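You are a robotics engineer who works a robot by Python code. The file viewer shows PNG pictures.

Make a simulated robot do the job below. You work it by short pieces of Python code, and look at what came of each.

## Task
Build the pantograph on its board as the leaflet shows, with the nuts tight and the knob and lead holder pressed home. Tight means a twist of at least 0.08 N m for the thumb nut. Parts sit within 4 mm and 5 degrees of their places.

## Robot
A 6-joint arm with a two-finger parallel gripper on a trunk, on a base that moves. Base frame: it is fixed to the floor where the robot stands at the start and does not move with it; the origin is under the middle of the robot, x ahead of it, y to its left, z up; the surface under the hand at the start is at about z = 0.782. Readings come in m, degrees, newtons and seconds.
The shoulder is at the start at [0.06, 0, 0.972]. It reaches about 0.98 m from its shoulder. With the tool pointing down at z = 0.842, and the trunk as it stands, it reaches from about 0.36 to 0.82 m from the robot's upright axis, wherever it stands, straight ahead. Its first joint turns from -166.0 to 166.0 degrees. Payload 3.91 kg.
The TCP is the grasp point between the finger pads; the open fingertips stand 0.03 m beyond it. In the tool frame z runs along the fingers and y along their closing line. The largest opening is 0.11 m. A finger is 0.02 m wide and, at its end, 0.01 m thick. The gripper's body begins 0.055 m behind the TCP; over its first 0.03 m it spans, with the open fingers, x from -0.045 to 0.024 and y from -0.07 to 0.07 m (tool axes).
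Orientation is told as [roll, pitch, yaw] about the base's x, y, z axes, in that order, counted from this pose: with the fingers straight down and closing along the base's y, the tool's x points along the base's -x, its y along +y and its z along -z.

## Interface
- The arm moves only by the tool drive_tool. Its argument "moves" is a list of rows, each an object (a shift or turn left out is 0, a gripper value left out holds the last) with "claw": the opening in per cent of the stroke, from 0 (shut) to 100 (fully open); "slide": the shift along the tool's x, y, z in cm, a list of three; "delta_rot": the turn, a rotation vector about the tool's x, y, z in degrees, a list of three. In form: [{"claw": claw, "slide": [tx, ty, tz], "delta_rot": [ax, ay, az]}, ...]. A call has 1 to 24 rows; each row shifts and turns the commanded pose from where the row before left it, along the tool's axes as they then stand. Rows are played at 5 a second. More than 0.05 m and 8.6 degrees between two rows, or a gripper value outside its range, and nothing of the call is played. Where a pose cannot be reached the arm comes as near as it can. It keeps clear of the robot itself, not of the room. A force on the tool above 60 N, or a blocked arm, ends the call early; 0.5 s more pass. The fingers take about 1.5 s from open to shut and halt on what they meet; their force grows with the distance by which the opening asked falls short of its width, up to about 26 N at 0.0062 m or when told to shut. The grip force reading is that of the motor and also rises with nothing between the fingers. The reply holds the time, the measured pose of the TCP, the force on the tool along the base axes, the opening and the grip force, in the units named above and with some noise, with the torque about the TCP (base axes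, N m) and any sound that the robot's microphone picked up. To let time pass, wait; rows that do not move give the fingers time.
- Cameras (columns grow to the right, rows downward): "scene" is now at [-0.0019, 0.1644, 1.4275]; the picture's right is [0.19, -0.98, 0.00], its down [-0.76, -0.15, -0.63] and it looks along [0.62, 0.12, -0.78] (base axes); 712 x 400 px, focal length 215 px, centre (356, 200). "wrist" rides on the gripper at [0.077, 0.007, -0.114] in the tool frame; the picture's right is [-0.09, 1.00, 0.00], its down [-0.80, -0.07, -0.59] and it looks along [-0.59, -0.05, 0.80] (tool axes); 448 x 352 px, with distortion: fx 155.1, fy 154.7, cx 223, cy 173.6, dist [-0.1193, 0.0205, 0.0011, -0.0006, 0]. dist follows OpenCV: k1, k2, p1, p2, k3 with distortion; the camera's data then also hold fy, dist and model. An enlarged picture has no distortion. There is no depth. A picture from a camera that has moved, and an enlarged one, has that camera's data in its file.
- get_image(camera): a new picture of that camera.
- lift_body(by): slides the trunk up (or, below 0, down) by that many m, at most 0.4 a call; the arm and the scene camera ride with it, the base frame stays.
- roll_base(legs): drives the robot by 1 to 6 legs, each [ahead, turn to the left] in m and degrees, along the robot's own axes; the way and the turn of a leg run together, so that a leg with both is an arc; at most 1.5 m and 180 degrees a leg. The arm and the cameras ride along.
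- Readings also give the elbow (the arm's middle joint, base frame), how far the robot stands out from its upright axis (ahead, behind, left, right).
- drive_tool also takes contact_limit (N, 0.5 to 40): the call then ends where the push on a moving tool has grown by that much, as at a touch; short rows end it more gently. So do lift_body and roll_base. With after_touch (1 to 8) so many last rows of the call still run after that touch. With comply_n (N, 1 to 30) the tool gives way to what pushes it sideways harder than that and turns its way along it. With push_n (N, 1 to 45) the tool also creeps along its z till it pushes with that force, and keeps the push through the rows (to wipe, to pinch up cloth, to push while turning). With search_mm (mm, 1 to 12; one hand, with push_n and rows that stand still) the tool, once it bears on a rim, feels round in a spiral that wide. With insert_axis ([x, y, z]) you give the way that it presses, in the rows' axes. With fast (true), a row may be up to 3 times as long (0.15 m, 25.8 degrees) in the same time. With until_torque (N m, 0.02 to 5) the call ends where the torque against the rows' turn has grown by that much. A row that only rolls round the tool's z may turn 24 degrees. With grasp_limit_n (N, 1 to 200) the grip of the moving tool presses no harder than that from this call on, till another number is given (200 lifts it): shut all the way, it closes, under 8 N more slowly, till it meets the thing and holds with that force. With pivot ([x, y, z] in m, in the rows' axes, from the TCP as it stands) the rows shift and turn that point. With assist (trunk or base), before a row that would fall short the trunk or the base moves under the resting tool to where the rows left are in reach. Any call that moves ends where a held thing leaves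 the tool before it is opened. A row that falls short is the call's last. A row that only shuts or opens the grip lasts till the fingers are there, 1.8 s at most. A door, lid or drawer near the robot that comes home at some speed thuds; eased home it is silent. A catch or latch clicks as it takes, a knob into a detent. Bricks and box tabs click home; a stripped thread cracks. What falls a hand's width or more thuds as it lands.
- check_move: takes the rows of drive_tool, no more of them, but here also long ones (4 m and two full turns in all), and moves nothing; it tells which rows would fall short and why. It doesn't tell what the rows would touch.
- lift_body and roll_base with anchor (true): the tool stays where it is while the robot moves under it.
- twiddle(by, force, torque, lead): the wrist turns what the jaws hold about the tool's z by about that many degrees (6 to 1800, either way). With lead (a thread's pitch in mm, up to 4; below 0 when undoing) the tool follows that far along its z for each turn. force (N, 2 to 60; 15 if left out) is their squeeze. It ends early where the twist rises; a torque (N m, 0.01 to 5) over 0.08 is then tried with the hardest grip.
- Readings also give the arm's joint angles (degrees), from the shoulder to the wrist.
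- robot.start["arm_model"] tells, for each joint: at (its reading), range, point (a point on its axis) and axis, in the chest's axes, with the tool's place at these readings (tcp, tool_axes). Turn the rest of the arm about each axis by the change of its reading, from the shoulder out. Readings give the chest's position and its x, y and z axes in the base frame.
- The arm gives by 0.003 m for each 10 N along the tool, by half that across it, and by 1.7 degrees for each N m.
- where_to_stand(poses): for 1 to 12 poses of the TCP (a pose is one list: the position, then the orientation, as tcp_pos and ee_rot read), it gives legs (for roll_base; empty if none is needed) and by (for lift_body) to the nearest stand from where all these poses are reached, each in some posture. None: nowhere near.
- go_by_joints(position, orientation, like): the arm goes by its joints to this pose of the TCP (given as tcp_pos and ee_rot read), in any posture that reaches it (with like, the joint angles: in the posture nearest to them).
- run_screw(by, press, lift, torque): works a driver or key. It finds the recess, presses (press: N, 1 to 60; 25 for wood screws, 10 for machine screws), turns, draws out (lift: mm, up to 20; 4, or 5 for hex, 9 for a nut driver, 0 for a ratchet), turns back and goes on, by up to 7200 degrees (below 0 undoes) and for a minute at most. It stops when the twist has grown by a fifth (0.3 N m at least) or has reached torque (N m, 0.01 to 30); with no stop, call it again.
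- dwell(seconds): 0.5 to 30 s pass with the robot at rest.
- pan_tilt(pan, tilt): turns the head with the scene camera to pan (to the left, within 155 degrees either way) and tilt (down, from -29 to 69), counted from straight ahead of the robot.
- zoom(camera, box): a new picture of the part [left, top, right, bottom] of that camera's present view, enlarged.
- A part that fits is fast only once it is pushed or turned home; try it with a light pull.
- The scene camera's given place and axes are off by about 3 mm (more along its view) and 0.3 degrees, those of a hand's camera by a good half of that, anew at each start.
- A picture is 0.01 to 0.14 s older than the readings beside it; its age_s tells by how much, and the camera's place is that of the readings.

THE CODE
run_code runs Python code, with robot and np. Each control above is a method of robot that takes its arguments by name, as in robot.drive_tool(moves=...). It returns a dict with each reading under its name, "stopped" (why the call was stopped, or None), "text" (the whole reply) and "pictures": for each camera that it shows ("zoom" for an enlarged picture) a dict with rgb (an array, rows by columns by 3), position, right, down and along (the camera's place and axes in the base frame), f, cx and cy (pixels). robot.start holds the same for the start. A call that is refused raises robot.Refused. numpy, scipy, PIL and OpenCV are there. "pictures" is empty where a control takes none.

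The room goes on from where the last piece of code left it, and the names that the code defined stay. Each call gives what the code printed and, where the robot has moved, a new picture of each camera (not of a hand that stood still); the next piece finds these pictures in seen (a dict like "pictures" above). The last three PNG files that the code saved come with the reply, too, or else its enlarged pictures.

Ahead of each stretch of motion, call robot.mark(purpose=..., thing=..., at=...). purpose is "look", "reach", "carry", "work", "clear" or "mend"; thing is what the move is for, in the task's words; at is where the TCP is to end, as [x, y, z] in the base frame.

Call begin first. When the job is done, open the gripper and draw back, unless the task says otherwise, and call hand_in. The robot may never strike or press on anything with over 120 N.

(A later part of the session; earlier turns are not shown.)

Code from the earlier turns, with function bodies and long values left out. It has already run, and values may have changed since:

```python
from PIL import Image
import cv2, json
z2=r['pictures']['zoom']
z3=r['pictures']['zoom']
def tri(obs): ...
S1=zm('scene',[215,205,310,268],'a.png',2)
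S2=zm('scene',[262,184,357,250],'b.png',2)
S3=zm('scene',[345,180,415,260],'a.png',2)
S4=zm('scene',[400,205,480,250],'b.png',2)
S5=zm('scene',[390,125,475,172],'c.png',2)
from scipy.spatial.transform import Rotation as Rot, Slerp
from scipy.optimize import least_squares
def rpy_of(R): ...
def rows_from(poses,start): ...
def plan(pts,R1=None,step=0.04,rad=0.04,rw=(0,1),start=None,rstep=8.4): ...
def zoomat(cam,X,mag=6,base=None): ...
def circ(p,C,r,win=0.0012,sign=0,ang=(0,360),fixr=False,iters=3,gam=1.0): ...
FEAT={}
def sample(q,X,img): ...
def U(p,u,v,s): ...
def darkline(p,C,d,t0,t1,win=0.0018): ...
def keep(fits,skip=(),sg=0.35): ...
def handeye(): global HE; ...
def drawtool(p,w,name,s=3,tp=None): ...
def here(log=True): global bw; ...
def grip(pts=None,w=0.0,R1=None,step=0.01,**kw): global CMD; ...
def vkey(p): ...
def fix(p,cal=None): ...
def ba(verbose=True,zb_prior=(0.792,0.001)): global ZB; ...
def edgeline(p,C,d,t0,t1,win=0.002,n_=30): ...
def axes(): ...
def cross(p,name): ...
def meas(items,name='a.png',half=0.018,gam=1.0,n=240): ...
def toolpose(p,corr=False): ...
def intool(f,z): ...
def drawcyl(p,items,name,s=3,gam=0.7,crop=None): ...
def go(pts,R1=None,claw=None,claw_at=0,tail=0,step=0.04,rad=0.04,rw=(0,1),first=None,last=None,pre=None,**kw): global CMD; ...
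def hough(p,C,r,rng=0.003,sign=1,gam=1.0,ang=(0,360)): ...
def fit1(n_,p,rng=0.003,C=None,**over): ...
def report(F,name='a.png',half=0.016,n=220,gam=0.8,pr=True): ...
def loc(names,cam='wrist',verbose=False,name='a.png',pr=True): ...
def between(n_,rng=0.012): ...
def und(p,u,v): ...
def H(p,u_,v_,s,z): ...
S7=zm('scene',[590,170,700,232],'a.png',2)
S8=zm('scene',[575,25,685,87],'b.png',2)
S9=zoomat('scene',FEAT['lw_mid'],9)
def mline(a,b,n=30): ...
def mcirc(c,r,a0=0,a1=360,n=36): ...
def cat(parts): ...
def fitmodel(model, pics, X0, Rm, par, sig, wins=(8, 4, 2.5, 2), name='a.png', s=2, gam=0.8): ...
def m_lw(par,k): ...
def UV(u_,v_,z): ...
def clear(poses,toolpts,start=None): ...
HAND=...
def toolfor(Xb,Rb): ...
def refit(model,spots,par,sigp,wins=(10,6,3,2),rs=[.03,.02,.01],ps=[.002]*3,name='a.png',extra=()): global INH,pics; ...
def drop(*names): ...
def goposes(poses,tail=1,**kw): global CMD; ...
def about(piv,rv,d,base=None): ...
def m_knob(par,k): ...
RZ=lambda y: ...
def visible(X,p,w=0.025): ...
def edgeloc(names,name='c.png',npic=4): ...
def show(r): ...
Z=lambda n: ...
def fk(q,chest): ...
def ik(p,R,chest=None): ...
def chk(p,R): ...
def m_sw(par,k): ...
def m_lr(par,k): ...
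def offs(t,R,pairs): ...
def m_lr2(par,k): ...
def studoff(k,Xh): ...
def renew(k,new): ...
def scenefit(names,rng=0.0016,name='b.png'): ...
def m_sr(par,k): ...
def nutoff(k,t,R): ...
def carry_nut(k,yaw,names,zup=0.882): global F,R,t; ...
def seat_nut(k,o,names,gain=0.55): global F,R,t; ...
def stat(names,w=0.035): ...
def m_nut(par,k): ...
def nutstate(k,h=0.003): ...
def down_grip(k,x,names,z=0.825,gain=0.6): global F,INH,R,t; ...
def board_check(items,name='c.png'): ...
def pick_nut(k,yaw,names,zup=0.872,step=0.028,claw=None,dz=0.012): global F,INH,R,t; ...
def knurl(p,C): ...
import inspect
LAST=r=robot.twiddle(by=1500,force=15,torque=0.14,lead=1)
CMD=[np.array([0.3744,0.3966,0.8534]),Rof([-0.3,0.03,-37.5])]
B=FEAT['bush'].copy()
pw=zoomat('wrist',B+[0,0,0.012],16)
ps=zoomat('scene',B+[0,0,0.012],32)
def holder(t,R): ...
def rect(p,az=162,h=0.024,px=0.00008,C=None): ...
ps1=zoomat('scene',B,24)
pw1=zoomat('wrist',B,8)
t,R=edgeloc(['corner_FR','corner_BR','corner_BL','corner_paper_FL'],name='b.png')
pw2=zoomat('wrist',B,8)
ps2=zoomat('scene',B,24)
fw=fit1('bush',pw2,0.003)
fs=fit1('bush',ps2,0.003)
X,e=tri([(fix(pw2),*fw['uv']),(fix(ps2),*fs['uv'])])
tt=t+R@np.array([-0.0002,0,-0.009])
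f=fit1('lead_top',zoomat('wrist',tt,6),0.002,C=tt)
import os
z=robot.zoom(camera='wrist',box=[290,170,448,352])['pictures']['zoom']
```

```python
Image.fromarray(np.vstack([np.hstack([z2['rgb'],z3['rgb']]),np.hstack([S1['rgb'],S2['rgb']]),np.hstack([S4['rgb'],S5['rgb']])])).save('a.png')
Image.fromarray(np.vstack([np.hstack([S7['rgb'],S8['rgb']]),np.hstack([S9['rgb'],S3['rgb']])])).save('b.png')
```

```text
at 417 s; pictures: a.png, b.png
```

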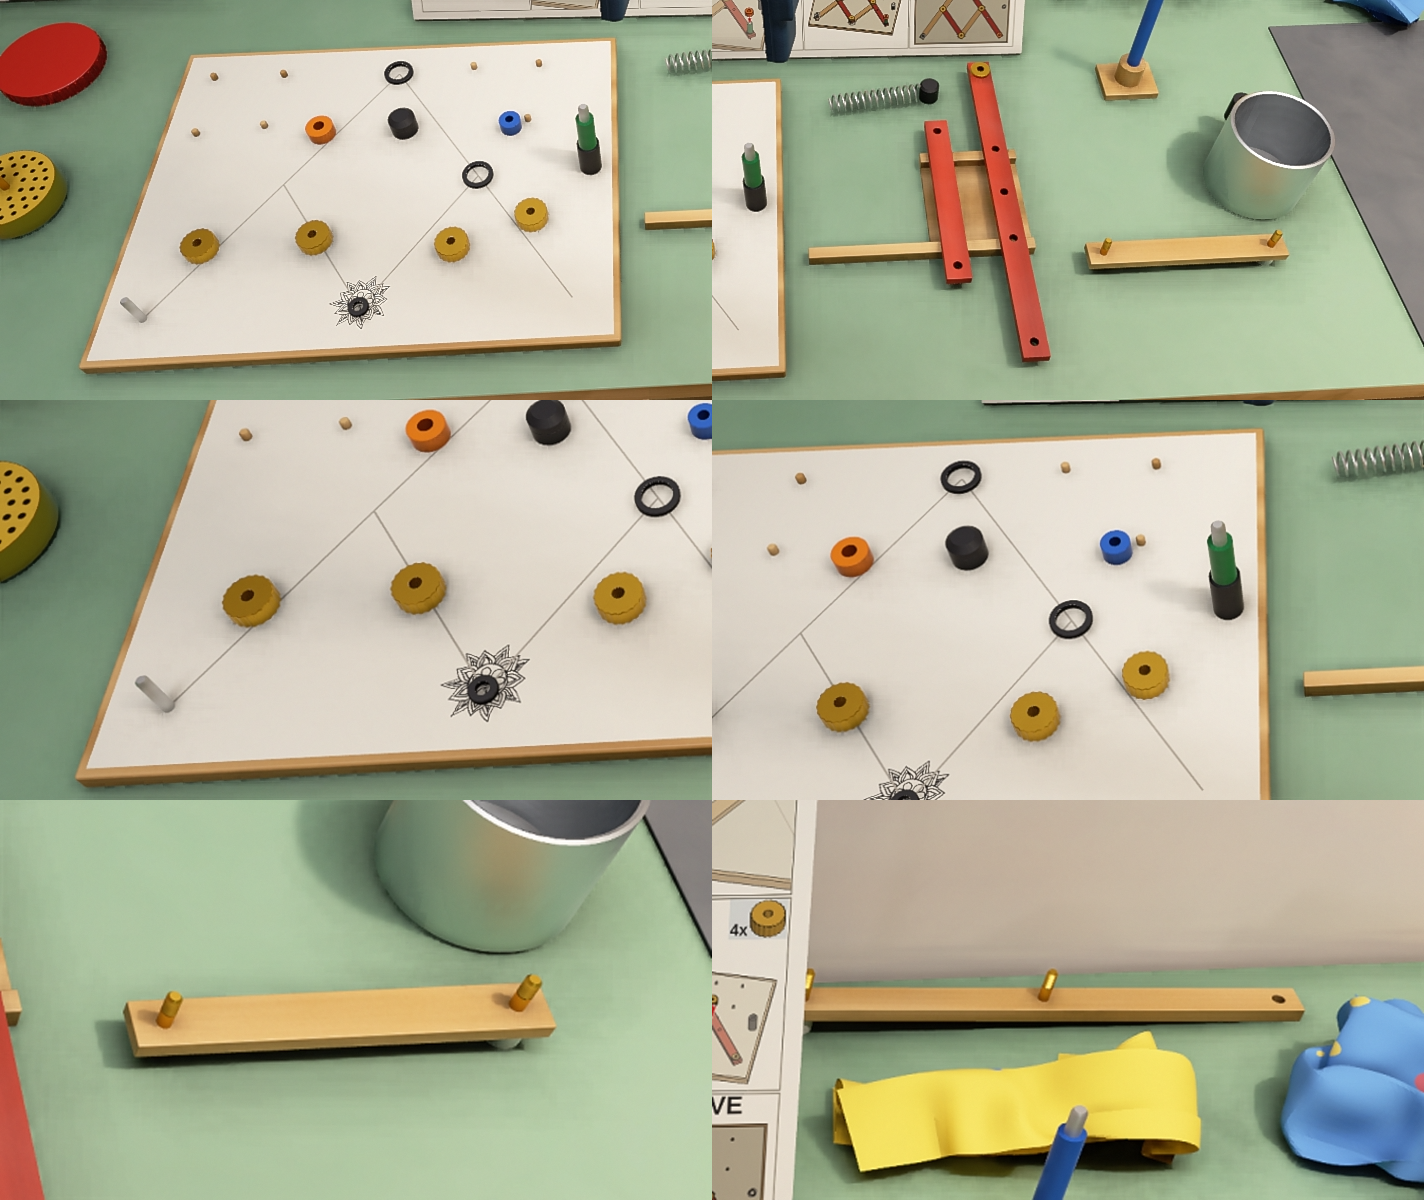

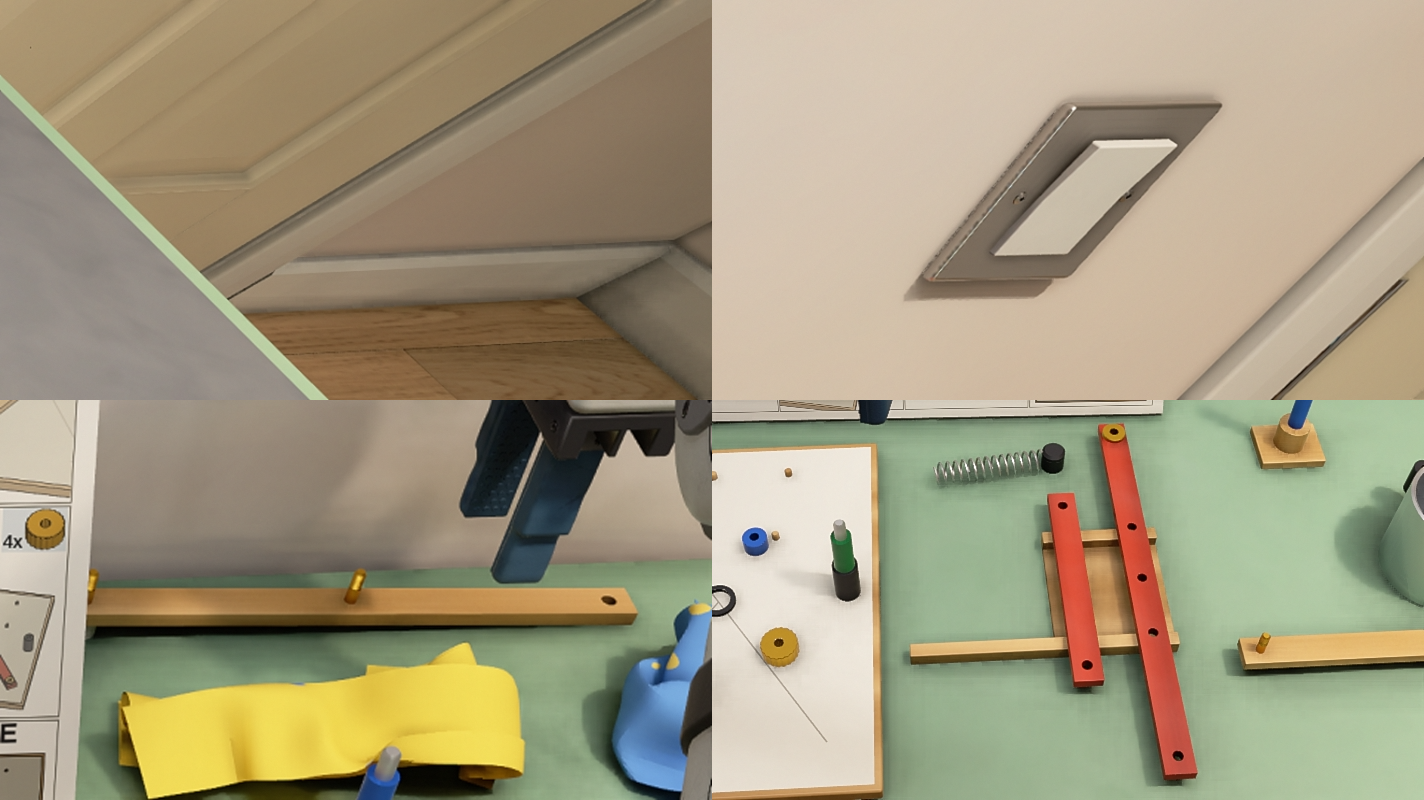

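```python
B=X.copy()
robot.mark(purpose='work',thing='lead holder',at=[0.2852,0.2946,0.861])
def state(nm='a.png'):
    global t,R,pw3,ps3
    here(); t,R=edgeloc(['corner_FR','corner_BR','corner_BL','corner_paper_FL'],name='/tmp/e.png'); holder(t,R)
    pw3=zoomat('wrist',B,8); ps3=zoomat('scene',B,24)
    Image.fromarray(np.vstack([np.hstack([rect(pw2),rect(ps2)]),np.hstack([rect(pw3),rect(ps3)])])).save(nm)
r=go([[0.2852,0.2950,0.8637]],pre=[[0.2853,0.2951,0.8995]],step=0.004,tail=3,contact_limit=3)
state()
```

```text
t 419.8 | tcp [0.2864, 0.2946, 0.8653] [0.0, 0.2, -17.9] | F [0.3, -0.6, -1.1] T [-0.01, 0.0, -0.07] | w 0.0125 g 25.9 | j [-60.5, 9.9, 0.0, 137.1, 0.1, 33.1, 78.4] ['mean force: [0.28, -0.18, 0.01]']
   cmd [0.2852 0.295  0.8637] [  0.   0. -18.] rows 15
   true [0.2856 0.2953 0.8641] [ -0.01   0.07 -17.94] err mm [0.42 0.33 0.43]
   fit dpos [ 0.12  0.29 -0.5 ] drot [0.01 0.01 0.06] par [] | sd [0.15 0.3  0.39] [0.05 0.06 0.02] | n 131 med px 0.03
wrist [ 1.2   0.09 -4.3 ] [0.03 0.03 0.11] ZB 0.7919 rms 0.25 worst [('lead_top', 'w', 1, 1.5), ('knob', 'w', 10, 1.1), ('nut4c', 'w', 9, 1.1), ('ringR_j', 'w', 28, 1.1)] views 95
   LOC [0.2856 0.2949 0.8646] [ -0.01   0.07 -17.99] err mm [ 0.36 -0.06  0.88]
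   green bottom - bush top mm [0.38 0.41 3.15] tip over paper mm 2.68
at 420 s; pictures: scene, wrist, e.png, a.png
```

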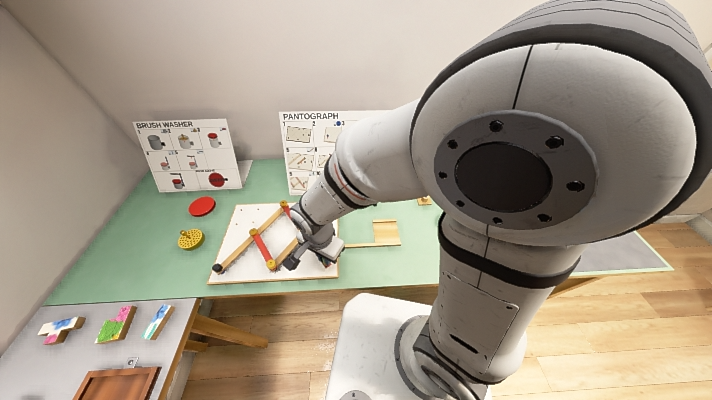

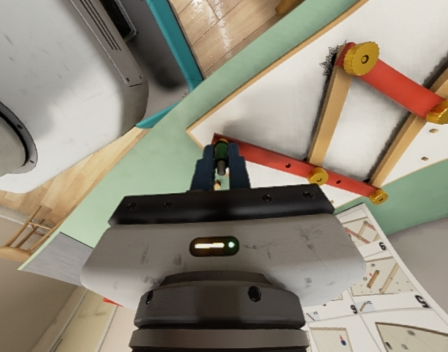

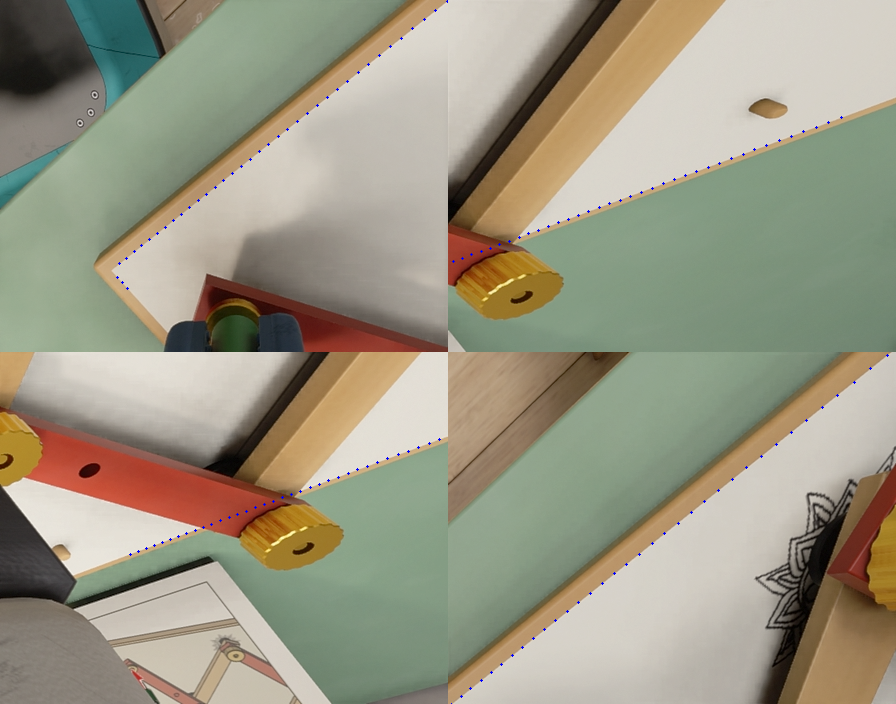

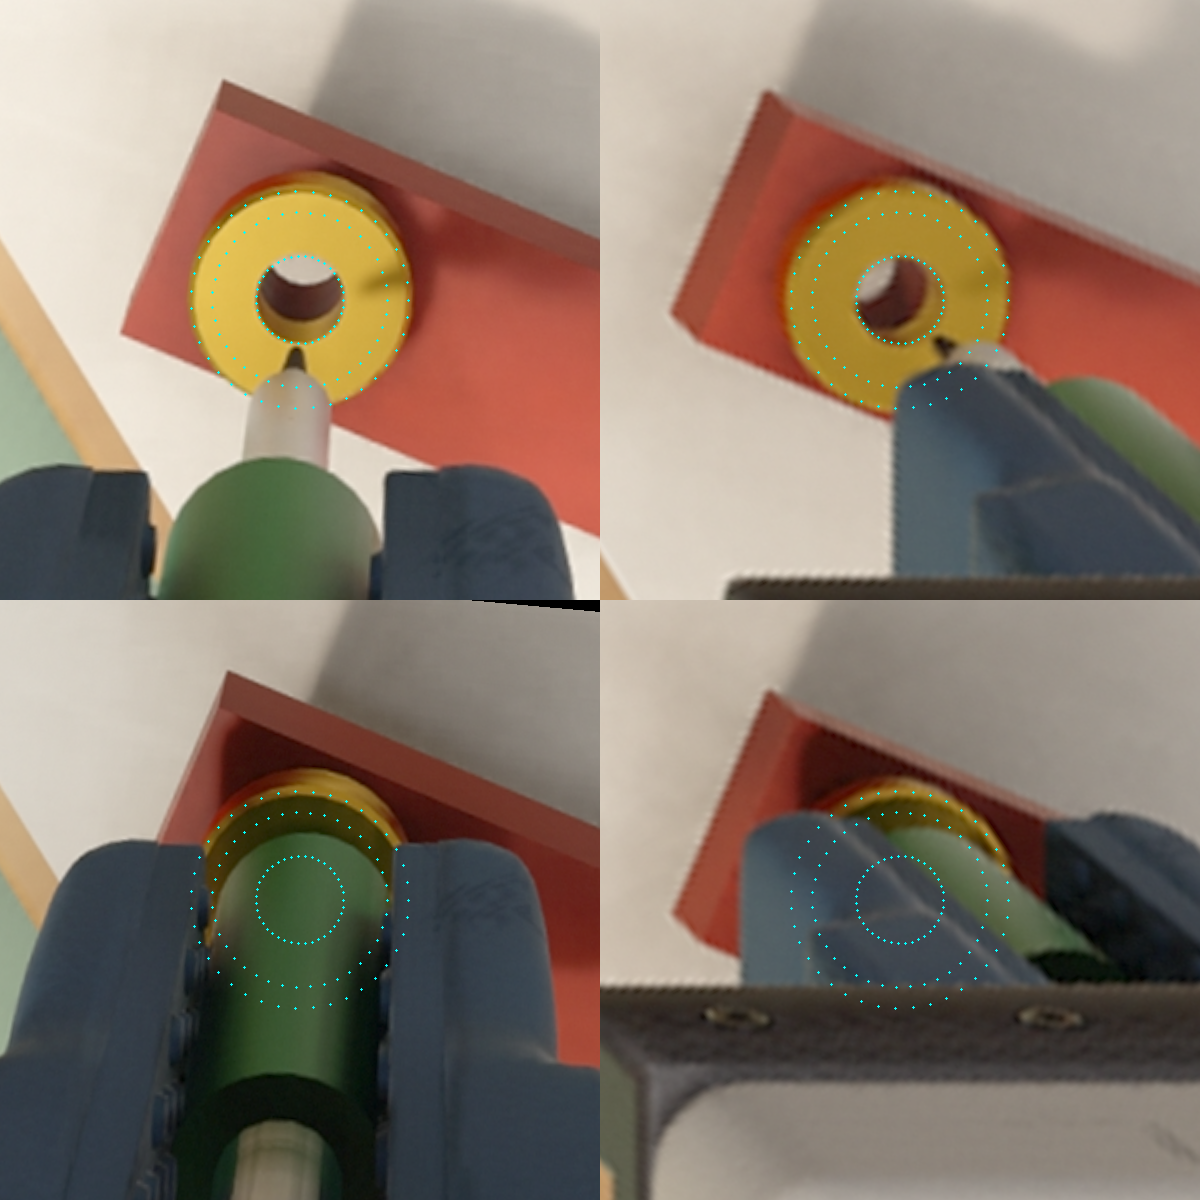

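```python
def state(nm='a.png'):
    global t,R,pw3,ps3
    here(); t,R=edgeloc(['corner_FR','corner_BR','corner_BL','corner_paper_FL'],name=nm); holder(t,R)
    pw3=zoomat('wrist',B,8); ps3=zoomat('scene',B,24)
    Image.fromarray(np.vstack([np.hstack([rect(pw2),rect(ps2)]),np.hstack([rect(pw3),rect(ps3)])])).save(nm)
r=go([[0.2851,0.2949,0.8555]],step=0.0015,tail=2,contact_limit=20)
state()
```

```text
t 422.0 | tcp [0.2854, 0.2962, 0.8609] [0.0, 0.1, -17.9] | F [-0.7, -2.6, 15.5] T [-0.07, 0.02, 0.01] | w 0.0125 g 25.7 | j [-60.5, 10.5, 0.0, 137.2, 0.1, 32.4, 78.5] ['mean force: [-0.37, -1.36, 15.37]']
   cmd [0.2851 0.2949 0.8555] [  0.   0. -18.] rows 10
   true [0.2847 0.2955 0.8612] [ -0.06   0.04 -17.99] err mm [-0.38  0.65  5.68]
   fit dpos [-0.55  0.21 -0.42] drot [-0.01  0.01  0.01] par [] | sd [0.14 0.3  0.39] [0.05 0.06 0.02] | n 126 med px 0.01
wrist [ 1.21  0.1  -4.3 ] [0.03 0.03 0.12] ZB 0.7919 rms 0.25 worst [('lead_top', 'w', 1, 1.5), ('knob', 'w', 10, 1.1), ('nut4c', 'w', 9, 1.1), ('ringR_j', 'w', 28, 1.1)] views 96
   LOC [0.2853 0.2953 0.8616] [ -0.06   0.03 -18.01] err mm [0.16 0.45 6.1 ]
   green bottom - bush top mm [0.09 0.78 0.16] tip over paper mm -0.3
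at 422 s; pictures: scene, wrist, a.png
```

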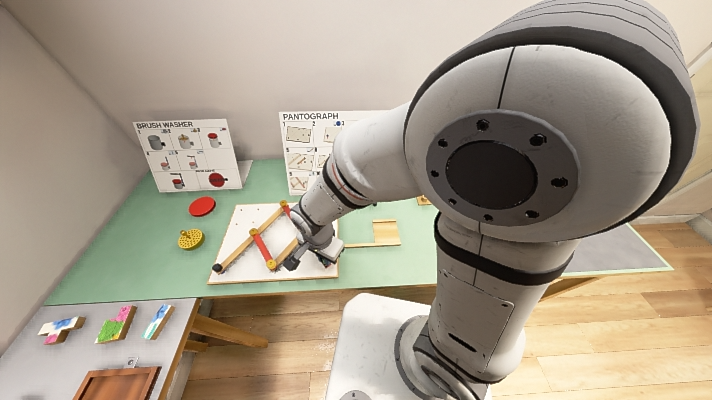

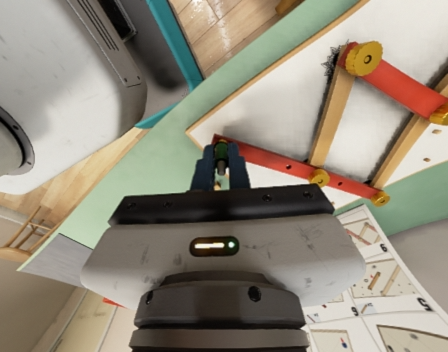

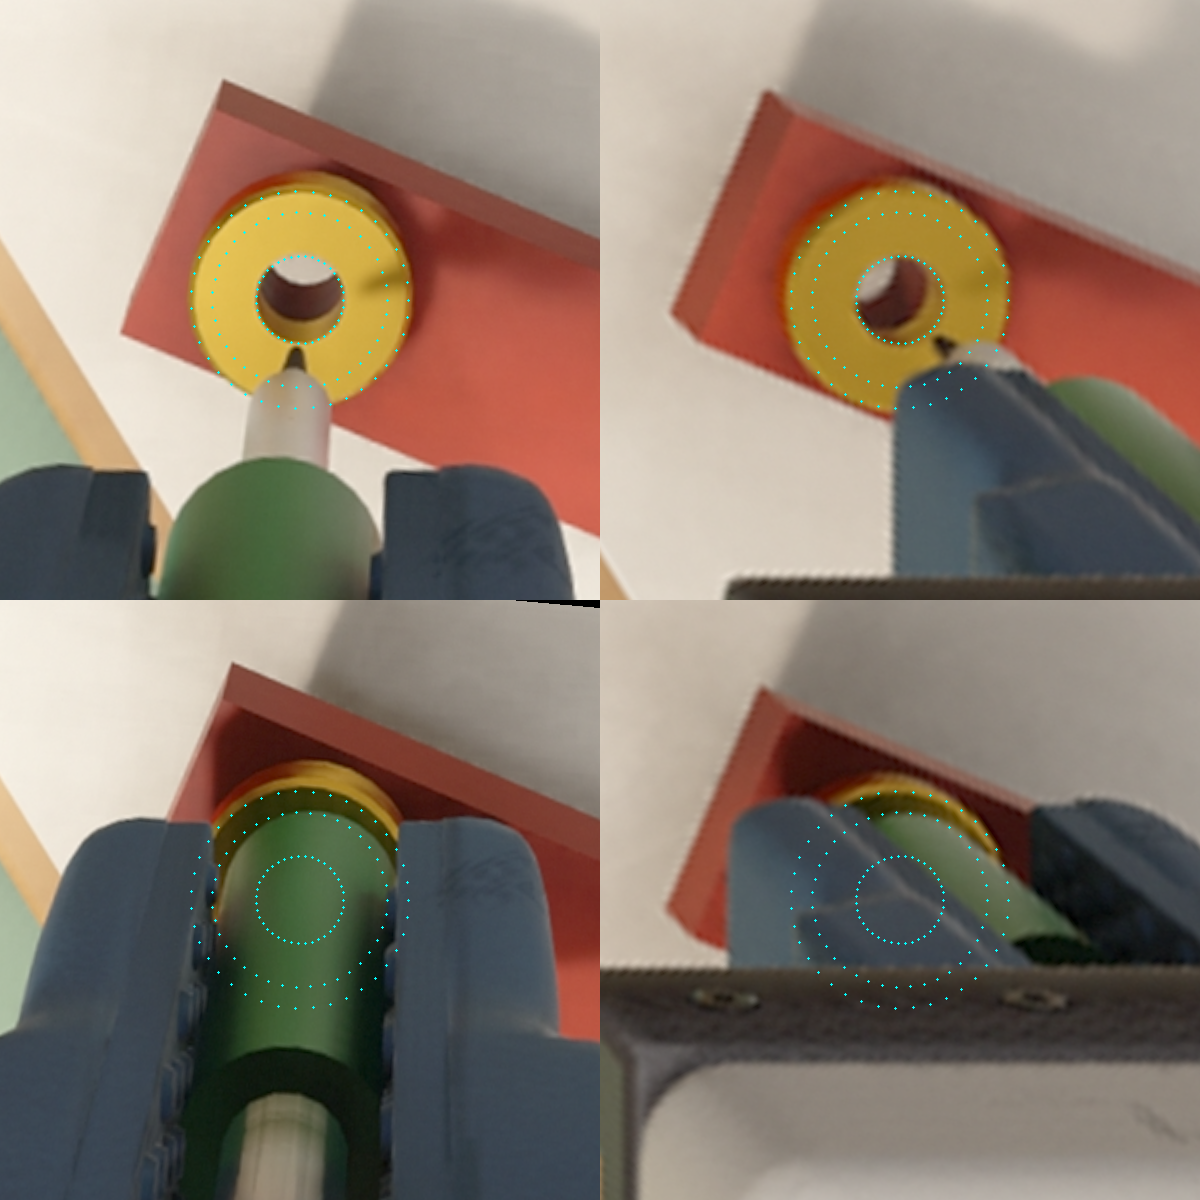

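```python
def nuts():
    for n_ in ('nutT','nutR','nutA','nutJ','knobtop'):
        try:
            f=fit1(n_,zoomat('wrist',FEAT[n_],6),0.004); s1=f"w {((f['C']-FEAT[n_])[:2]*1e3).round(2)} {f['res']*1e3:.3f}"
            q=fix(f['p'])['position']; d=FEAT[n_]-q; dz=np.dot((f['C']-FEAT[n_])[:2],d[:2])/np.dot(d[:2],d[:2])*-d[2]; s1+=f" (as dz {dz*1e3:.2f})"
        except Exception as e: s1='w -'
        try:
            g_=fit1(n_,zoomat('scene',FEAT[n_],6),0.003); s2=f"s {((g_['C']-FEAT[n_])[:2]*1e3).round(2)} {g_['res']*1e3:.3f}"
        except Exception as e: s2='s -'
        print(n_,s1,s2)
nuts()
fl=circ(pw2,B,0.0087,win=0.0004,ang=(100,230)); print('flat r',fl['r'],fl['C'],fl['res'])
fl=circ(pw2,B,0.0087,win=0.0004,ang=(10,320)); print('flat r',fl['r'],fl['C'],fl['res'])
pw4=zoomat('wrist',B,16); ps4=zoomat('scene',B,40)
Image.fromarray(np.hstack([rect(pw4,h=0.012,px=0.00003),rect(ps4,h=0.012,px=0.00003)])).save('a.png')
Image.fromarray(np.hstack([zoomat('wrist',FEAT['nutA']-[0,0,0.015],8)['rgb'],zoomat('wrist',FEAT['nutR']-[0,0,0.015],8)['rgb'],zoomat('wrist',FEAT['nutT']-[0,0,0.015],6)['rgb']])).save('b.png')
```

```text
nutT w [0.15 0.17] 0.050 (as dz 0.24) s [ 0.21 -0.29] 0.042
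nutR w [0.07 0.16] 0.048 (as dz 0.11) s [-2.26 -1.11] 0.105
nutA w [1.84 1.41] 0.035 (as dz 1.13) s [0.66 0.3 ] 0.048
nutJ w [-25507.25  58446.74] nan (as dz 22286.10) s [0.01 0.21] 0.051
knobtop w - s [0.06 0.31] 0.126
flat r 0.008442220747653646 [0.2852 0.2945 0.8238] 1.3247592218645736e-05
flat r 0.008596799757617232 [0.2854 0.2946 0.8238] 6.655967777029204e-05
at 422 s; pictures: a.png, b.png
```

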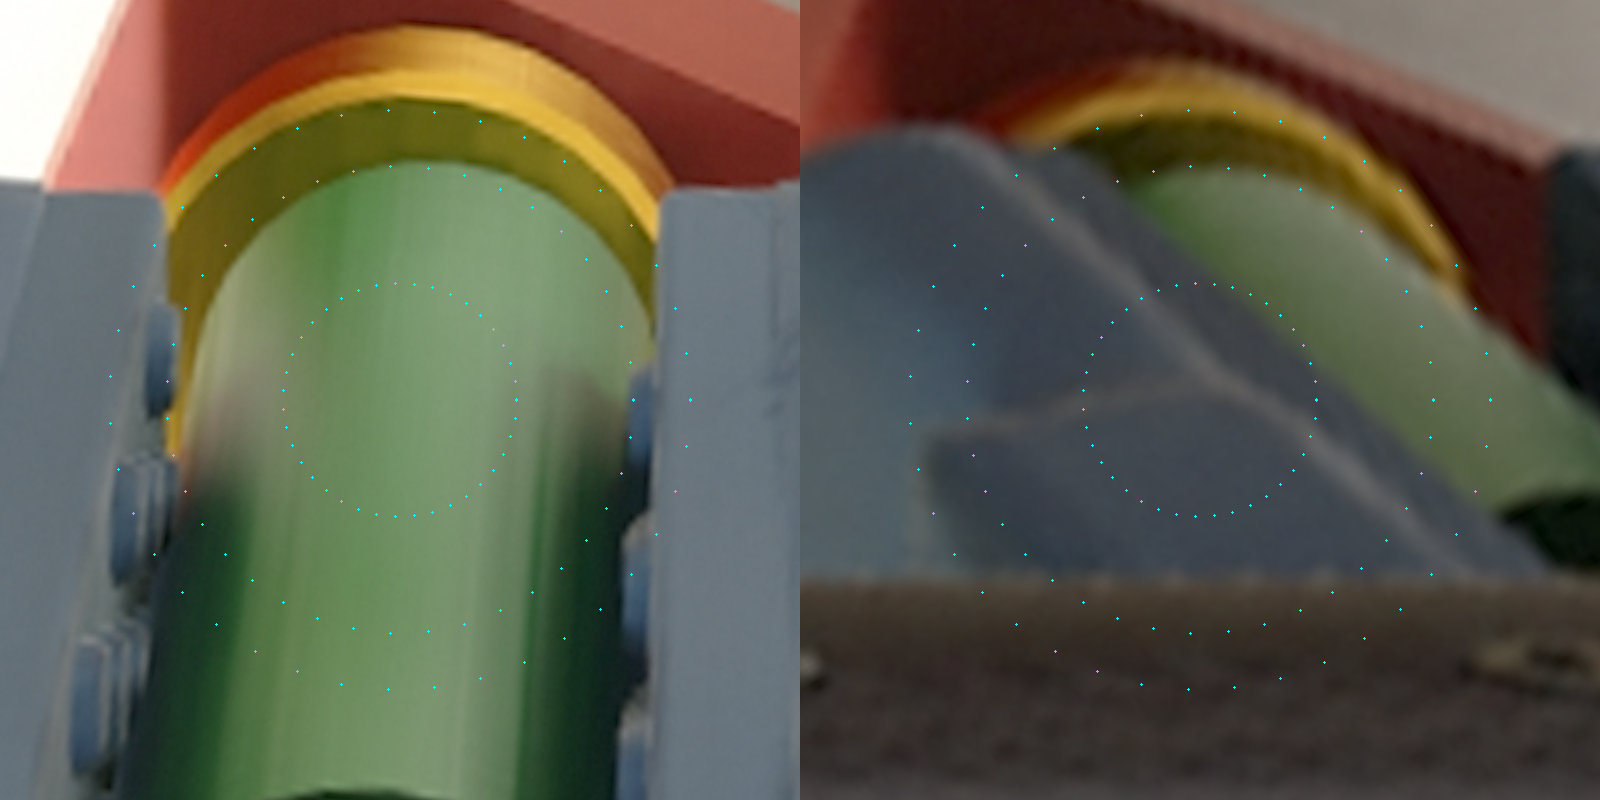

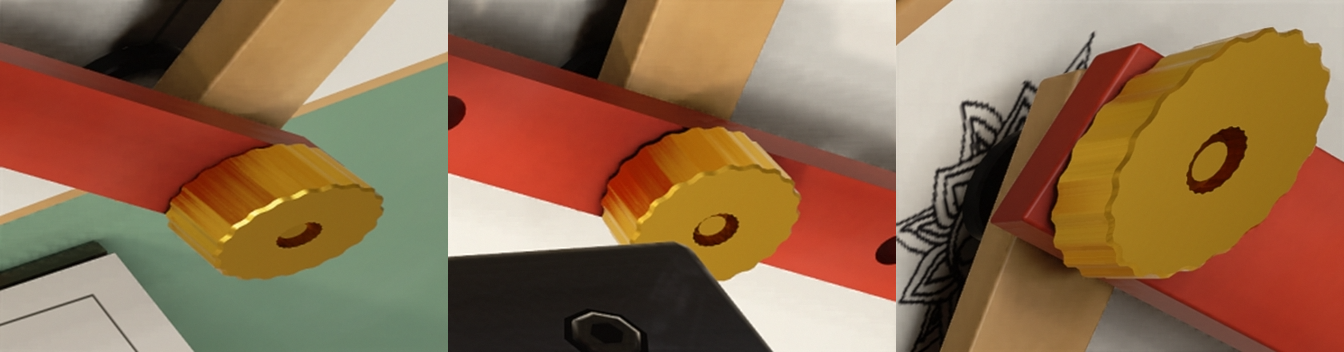

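```python
r=go([[0.2851,0.2949,0.8490]],step=0.0015,tail=3,contact_limit=18)
state(); nuts()
```

```text
t 424.2 | tcp [0.2855, 0.2966, 0.8604] [0.0, 0.1, -17.9] | F [-1.0, -2.0, 28.8] T [-0.15, 0.09, -0.02] | w 0.0125 g 26.1 | j [-60.6, 10.6, 0.0, 137.1, 0.0, 32.3, 78.5] ['mean force: [-1.29, -2.21, 27.37]']
   cmd [0.2851 0.2949 0.849 ] [  0.   0. -18.] rows 10
   true [0.2855 0.2956 0.8618] [  0.1   -0.03 -18.02] err mm [ 0.43  0.69 12.85]
   fit dpos [0.01 0.06 1.12] drot [ 0.04 -0.02 -0.02] par [] | sd [0.14 0.3  0.39] [0.05 0.06 0.02] | n 126 med px 0.04
wrist [ 1.21  0.09 -4.29] [0.03 0.02 0.11] ZB 0.7919 rms 0.25 worst [('lead_top', 'w', 1, 1.5), ('knob', 'w', 10, 1.1), ('nut4c', 'w', 9, 1.1), ('ringR_j', 'w', 28, 1.1)] views 97
   LOC [0.2855 0.2954 0.8607] [  0.06  -0.02 -18.  ] err mm [ 0.37  0.54 11.74]
   green bottom - bush top mm [ 0.36  0.93 -0.7 ] tip over paper mm -1.16
nutT w [ 0.14 -0.25] 0.050 (as dz -0.23) s [ 0.19 -0.25] 0.032
nutR w [-0.05 -0.04] 0.049 (as dz -0.05) s [-2.11 -0.84] 0.166
nutA w [2.16 1.49] 0.037 (as dz 1.27) s [1.01 0.77] 0.056
nutJ w [-4376.37  9940.75] nan (as dz 3756.22) s [0.1  0.39] 0.064
knobtop w - s [-0.02  0.4 ] 0.122
at 424 s; pictures: scene, wrist, a.png
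```

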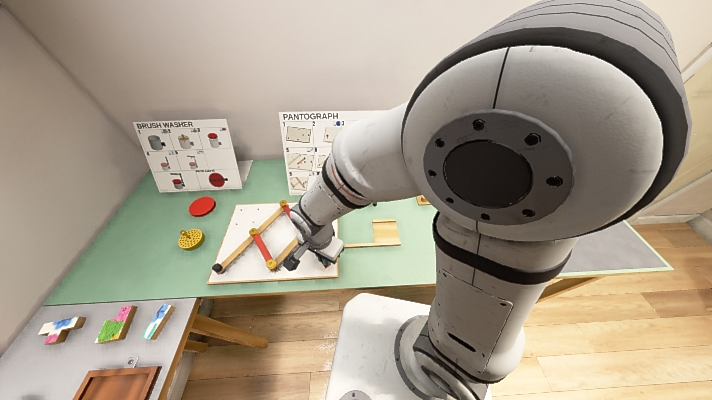

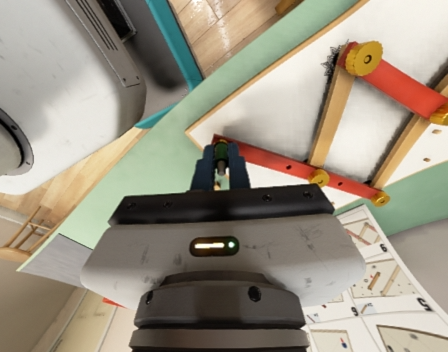

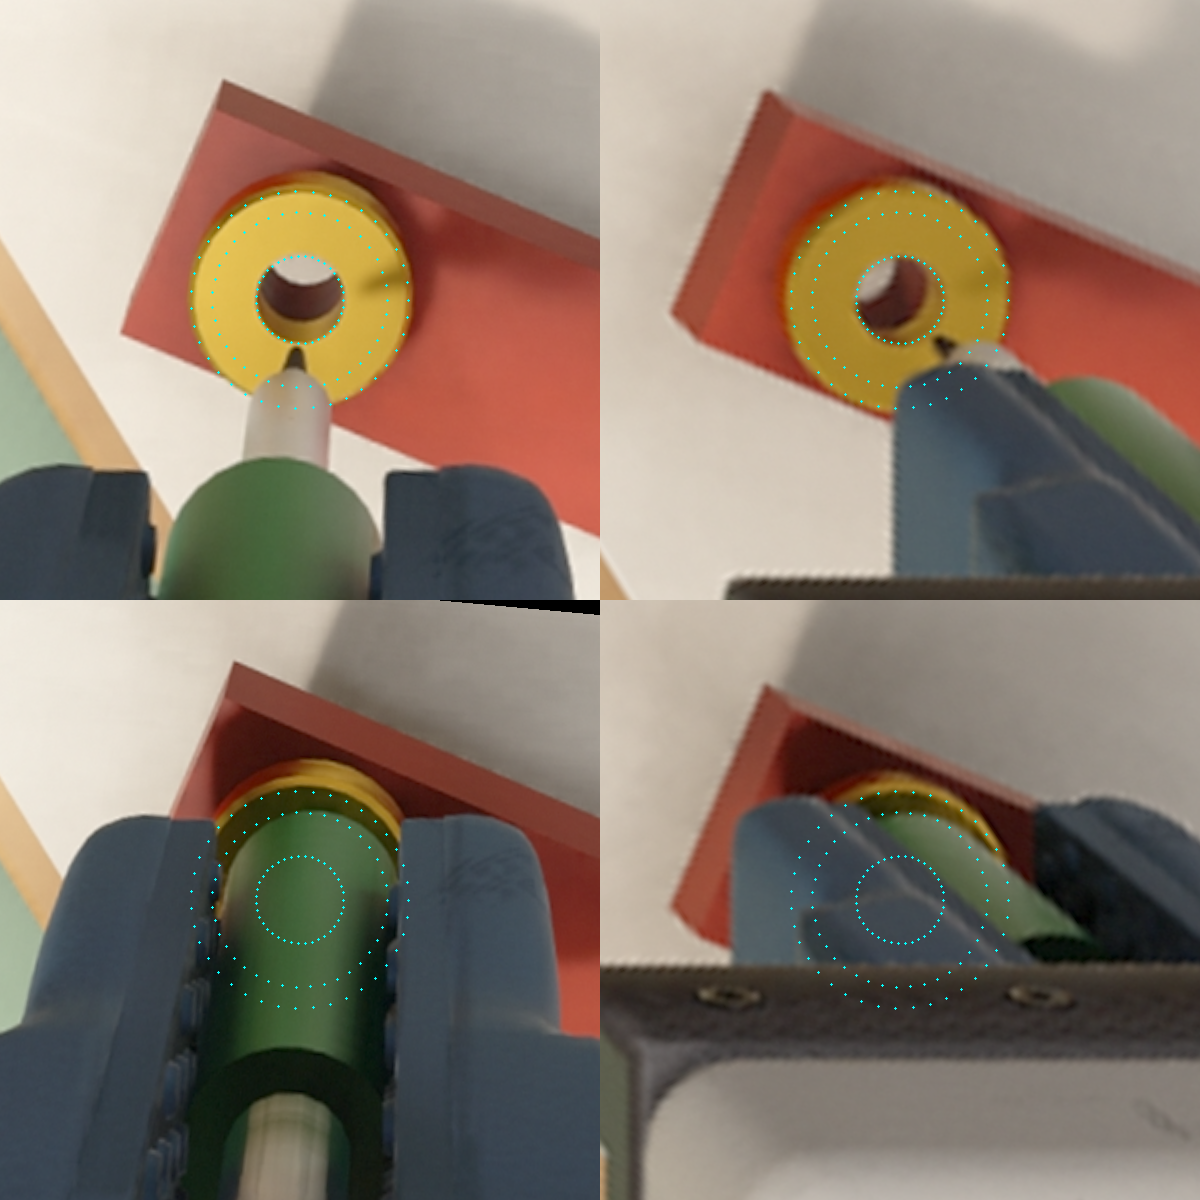

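```python
am=robot.start['arm_model']; print(am)
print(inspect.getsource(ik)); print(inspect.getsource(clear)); print(np.array(HAND).shape if not isinstance(HAND,dict) else HAND)
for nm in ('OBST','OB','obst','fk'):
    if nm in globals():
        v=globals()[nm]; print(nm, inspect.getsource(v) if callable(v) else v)
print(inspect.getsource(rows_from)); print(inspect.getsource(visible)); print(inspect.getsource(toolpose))
```

```text
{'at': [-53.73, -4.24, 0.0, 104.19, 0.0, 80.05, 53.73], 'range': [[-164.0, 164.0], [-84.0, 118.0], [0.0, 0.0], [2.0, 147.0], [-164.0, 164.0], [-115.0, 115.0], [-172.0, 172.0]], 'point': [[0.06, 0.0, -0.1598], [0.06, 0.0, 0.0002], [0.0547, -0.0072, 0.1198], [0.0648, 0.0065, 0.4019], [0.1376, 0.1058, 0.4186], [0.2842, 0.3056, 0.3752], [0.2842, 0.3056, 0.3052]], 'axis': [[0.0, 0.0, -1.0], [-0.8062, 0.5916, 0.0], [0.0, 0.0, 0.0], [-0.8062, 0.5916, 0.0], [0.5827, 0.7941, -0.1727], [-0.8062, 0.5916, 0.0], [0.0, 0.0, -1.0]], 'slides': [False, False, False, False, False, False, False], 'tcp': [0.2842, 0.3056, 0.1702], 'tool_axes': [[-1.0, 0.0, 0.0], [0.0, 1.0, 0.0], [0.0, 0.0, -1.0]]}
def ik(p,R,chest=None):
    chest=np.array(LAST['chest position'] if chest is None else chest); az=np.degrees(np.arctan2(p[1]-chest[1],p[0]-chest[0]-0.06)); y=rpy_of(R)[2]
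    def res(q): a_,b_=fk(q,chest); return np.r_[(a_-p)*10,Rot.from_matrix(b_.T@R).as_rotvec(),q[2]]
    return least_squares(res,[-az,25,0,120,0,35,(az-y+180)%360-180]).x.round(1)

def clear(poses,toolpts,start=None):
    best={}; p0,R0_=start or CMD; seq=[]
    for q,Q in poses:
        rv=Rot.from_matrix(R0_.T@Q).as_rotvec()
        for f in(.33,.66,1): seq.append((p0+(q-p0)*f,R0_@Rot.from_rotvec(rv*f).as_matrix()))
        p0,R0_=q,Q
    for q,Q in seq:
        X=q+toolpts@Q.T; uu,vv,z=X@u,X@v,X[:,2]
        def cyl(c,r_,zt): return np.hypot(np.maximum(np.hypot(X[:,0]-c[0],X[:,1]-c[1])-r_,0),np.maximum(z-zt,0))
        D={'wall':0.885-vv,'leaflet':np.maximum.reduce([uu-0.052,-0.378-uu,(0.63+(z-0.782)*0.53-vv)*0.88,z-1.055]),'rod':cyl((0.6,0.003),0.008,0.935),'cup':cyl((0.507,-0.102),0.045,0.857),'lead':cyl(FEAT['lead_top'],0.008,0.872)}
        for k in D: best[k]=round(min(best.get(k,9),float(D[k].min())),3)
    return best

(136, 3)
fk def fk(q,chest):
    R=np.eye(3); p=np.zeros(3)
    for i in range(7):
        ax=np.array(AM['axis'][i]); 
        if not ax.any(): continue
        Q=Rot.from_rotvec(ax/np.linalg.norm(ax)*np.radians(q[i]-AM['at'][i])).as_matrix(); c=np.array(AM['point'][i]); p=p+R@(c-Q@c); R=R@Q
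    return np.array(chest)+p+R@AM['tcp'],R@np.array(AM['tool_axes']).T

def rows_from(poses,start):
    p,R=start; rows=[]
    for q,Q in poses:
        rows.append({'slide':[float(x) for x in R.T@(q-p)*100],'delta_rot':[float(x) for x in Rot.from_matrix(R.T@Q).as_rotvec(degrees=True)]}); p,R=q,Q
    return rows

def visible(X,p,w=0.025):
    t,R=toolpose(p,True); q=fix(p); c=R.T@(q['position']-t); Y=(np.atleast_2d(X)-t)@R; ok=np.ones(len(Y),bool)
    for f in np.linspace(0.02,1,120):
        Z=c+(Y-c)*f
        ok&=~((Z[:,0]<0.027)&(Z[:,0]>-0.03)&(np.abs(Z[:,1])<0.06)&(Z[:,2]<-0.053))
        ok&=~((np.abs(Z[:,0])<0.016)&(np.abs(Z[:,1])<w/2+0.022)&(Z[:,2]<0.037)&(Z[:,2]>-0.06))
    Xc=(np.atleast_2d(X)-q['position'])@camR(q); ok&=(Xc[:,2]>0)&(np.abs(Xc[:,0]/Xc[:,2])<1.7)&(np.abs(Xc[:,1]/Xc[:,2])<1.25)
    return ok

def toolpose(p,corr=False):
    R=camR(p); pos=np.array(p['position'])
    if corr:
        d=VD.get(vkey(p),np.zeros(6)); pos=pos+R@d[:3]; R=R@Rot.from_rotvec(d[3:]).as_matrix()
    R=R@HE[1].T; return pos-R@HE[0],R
at 424 s; pictures: none, as the robot has not moved
```

```python
H=np.array(HAND)
for zz in np.unique(H[:,2].round(4)): m=np.isclose(H[:,2],zz,atol=1e-4); print(zz,H[m,0].min().round(4),H[m,0].max().round(4),np.unique(np.abs(H[m,1]).round(4)))
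sv_=FEAT['nutA'][:2]-B[:2]; sv_/=np.linalg.norm(sv_); s3=np.r_[sv_,0]; a3=np.array([-sv_[1],sv_[0],0]); print(np.degrees(np.arctan2(sv_[1],sv_[0])))
def pinch(dl=16,phi=0,deep=0.0045,up=0.0007,side=-1,Bc=None):
    Bc=B if Bc is None else Bc
    dl=np.radians(dl); n=np.sin(dl)*a3+[0,0,np.cos(dl)]; d=np.cos(dl)*a3-[0,0,np.sin(dl)]
    Lc=np.r_[Bc[:2],0.8119]-0.010*a3; Uc=np.r_[Bc[:2],0.8717]+0.0025*a3; w=(Uc-Lc)@n
    x=side*s3; Rm=np.stack([x,np.cross(d,x),d],1); Rm=Rot.from_rotvec(n*np.radians(phi)).as_matrix()@Rm
    return Lc+n*(w/2+up)+Rm[:,2]*(deep-0.030),Rm,w
def ik2(p,R,q0):
    chest=np.array(LAST['chest position'])
    def res(q): a_,b_=fk(q,chest); return np.r_[(a_-p)*10,Rot.from_matrix(b_.T@R).as_rotvec(),q[2]]
    return least_squares(res,q0).x
Pp,Rp,wp=pinch(); print(Pp,rpy_of(Rp),wp)
st=[np.array([0.2851,0.2949,0.8615]),CMD[1]]
pts=[st[0]+[0.045,-0.018,0.030],Pp-0.075*Rp[:,2]+[0,0,0.015],Pp-0.045*Rp[:,2],Pp-0.016*Rp[:,2]]
poses=plan(pts,Rp,step=0.02,rad=0.025,rw=(0.1,0.8),start=st)
q=np.array(LAST['joint angles'],float)
for p_,R_ in poses: q=ik2(p_,R_,q); print(p_,q.round(1))
print(robot.check_move(moves=rows_from([tuple(st)]+poses+[(Pp,Rp)],CMD))['text'])
Image.fromarray(zoomat('wrist',t+R@np.array([0,0,-0.01]),2.2)['rgb']).resize((896,704),Image.LANCZOS).save('a.png')
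```

```text
-0.14 0.1 0.1 [0.02 0.03]
-0.1 -0.05 0.024 [0.    0.014 0.028 0.042 0.056]
-0.09 0.1 0.1 [0.02 0.03]
-0.055 -0.05 0.024 [0.    0.014 0.028 0.042 0.056]
-0.03 -0.01 0.01 [0.015 0.032]
0.0 -0.01 0.01 [0.015 0.032]
0.03 -0.01 0.01 [0.015 0.032]
48.877889414124134
[0.3049 0.2774 0.8489] [74.      0.     48.8779] 0.06092891636482403
[0.288  0.2937 0.8634] [-59.8  10.1  -0.  137.    0.   32.9  77.8]
[0.2942 0.2913 0.8676] [-58.7   9.7   0.  136.6   0.   33.7  76.7]
[0.3015 0.2883 0.8724] [-55.9   8.4   0.  137.4   4.9  32.2  67.4]
[0.3088 0.2854 0.8773] [-51.3   6.9   0.  139.   16.7  30.   47.9]
[0.3161 0.2821 0.8819] [-46.2   6.2   0.  140.   30.   30.3  26.7]
[0.3233 0.2777 0.8855] [-40.9   6.4  -0.  140.7  42.   33.2   6.5]
[0.3301 0.2721 0.8879] [-35.6   7.6  -0.  140.9  50.6  38.1 -10.6]
[0.3363 0.2653 0.8889] [-30.4   9.7  -0.  140.7  55.9  44.1 -24.7]
[0.3418 0.2579 0.8886] [-25.8  12.6  -0.  140.   58.5  50.5 -36.2]
[0.3467 0.2502 0.8875] [-21.8  16.2  -0.  138.8  59.1  57.  -45.8]
[0.3512 0.2424 0.8855] [-18.5  20.2  -0.  137.   58.5  63.3 -54. ]
[0.3528 0.2366 0.8796] [-16.3  24.8  -0.  135.2  57.6  69.  -61.7]
[0.348  0.2398 0.8726] [-16.3  29.4  -0.  133.6  57.4  73.7 -68.7]
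[0.3424 0.2447 0.8671] [-17.1  33.7  -0.  131.7  56.9  78.4 -75. ]
[0.3364 0.2499 0.8624] [-18.2  36.4  -0.  130.7  56.8  80.8 -78.8]
[0.3301 0.2554 0.8587] [-19.2  36.7  -0.  131.4  58.   80.1 -79.5]
[0.3235 0.2612 0.856 ] [-20.4  37.    0.  132.   59.3  79.5 -80.1]
[0.3184 0.2656 0.8541] [-21.3  37.1   0.  132.5  60.2  79.  -80.6]
[0.3164 0.2673 0.8533] [-21.7  37.2   0.  132.7  60.6  78.8 -80.8]
every row is in reach
at 424 s; pictures: scene, wrist, a.png
```

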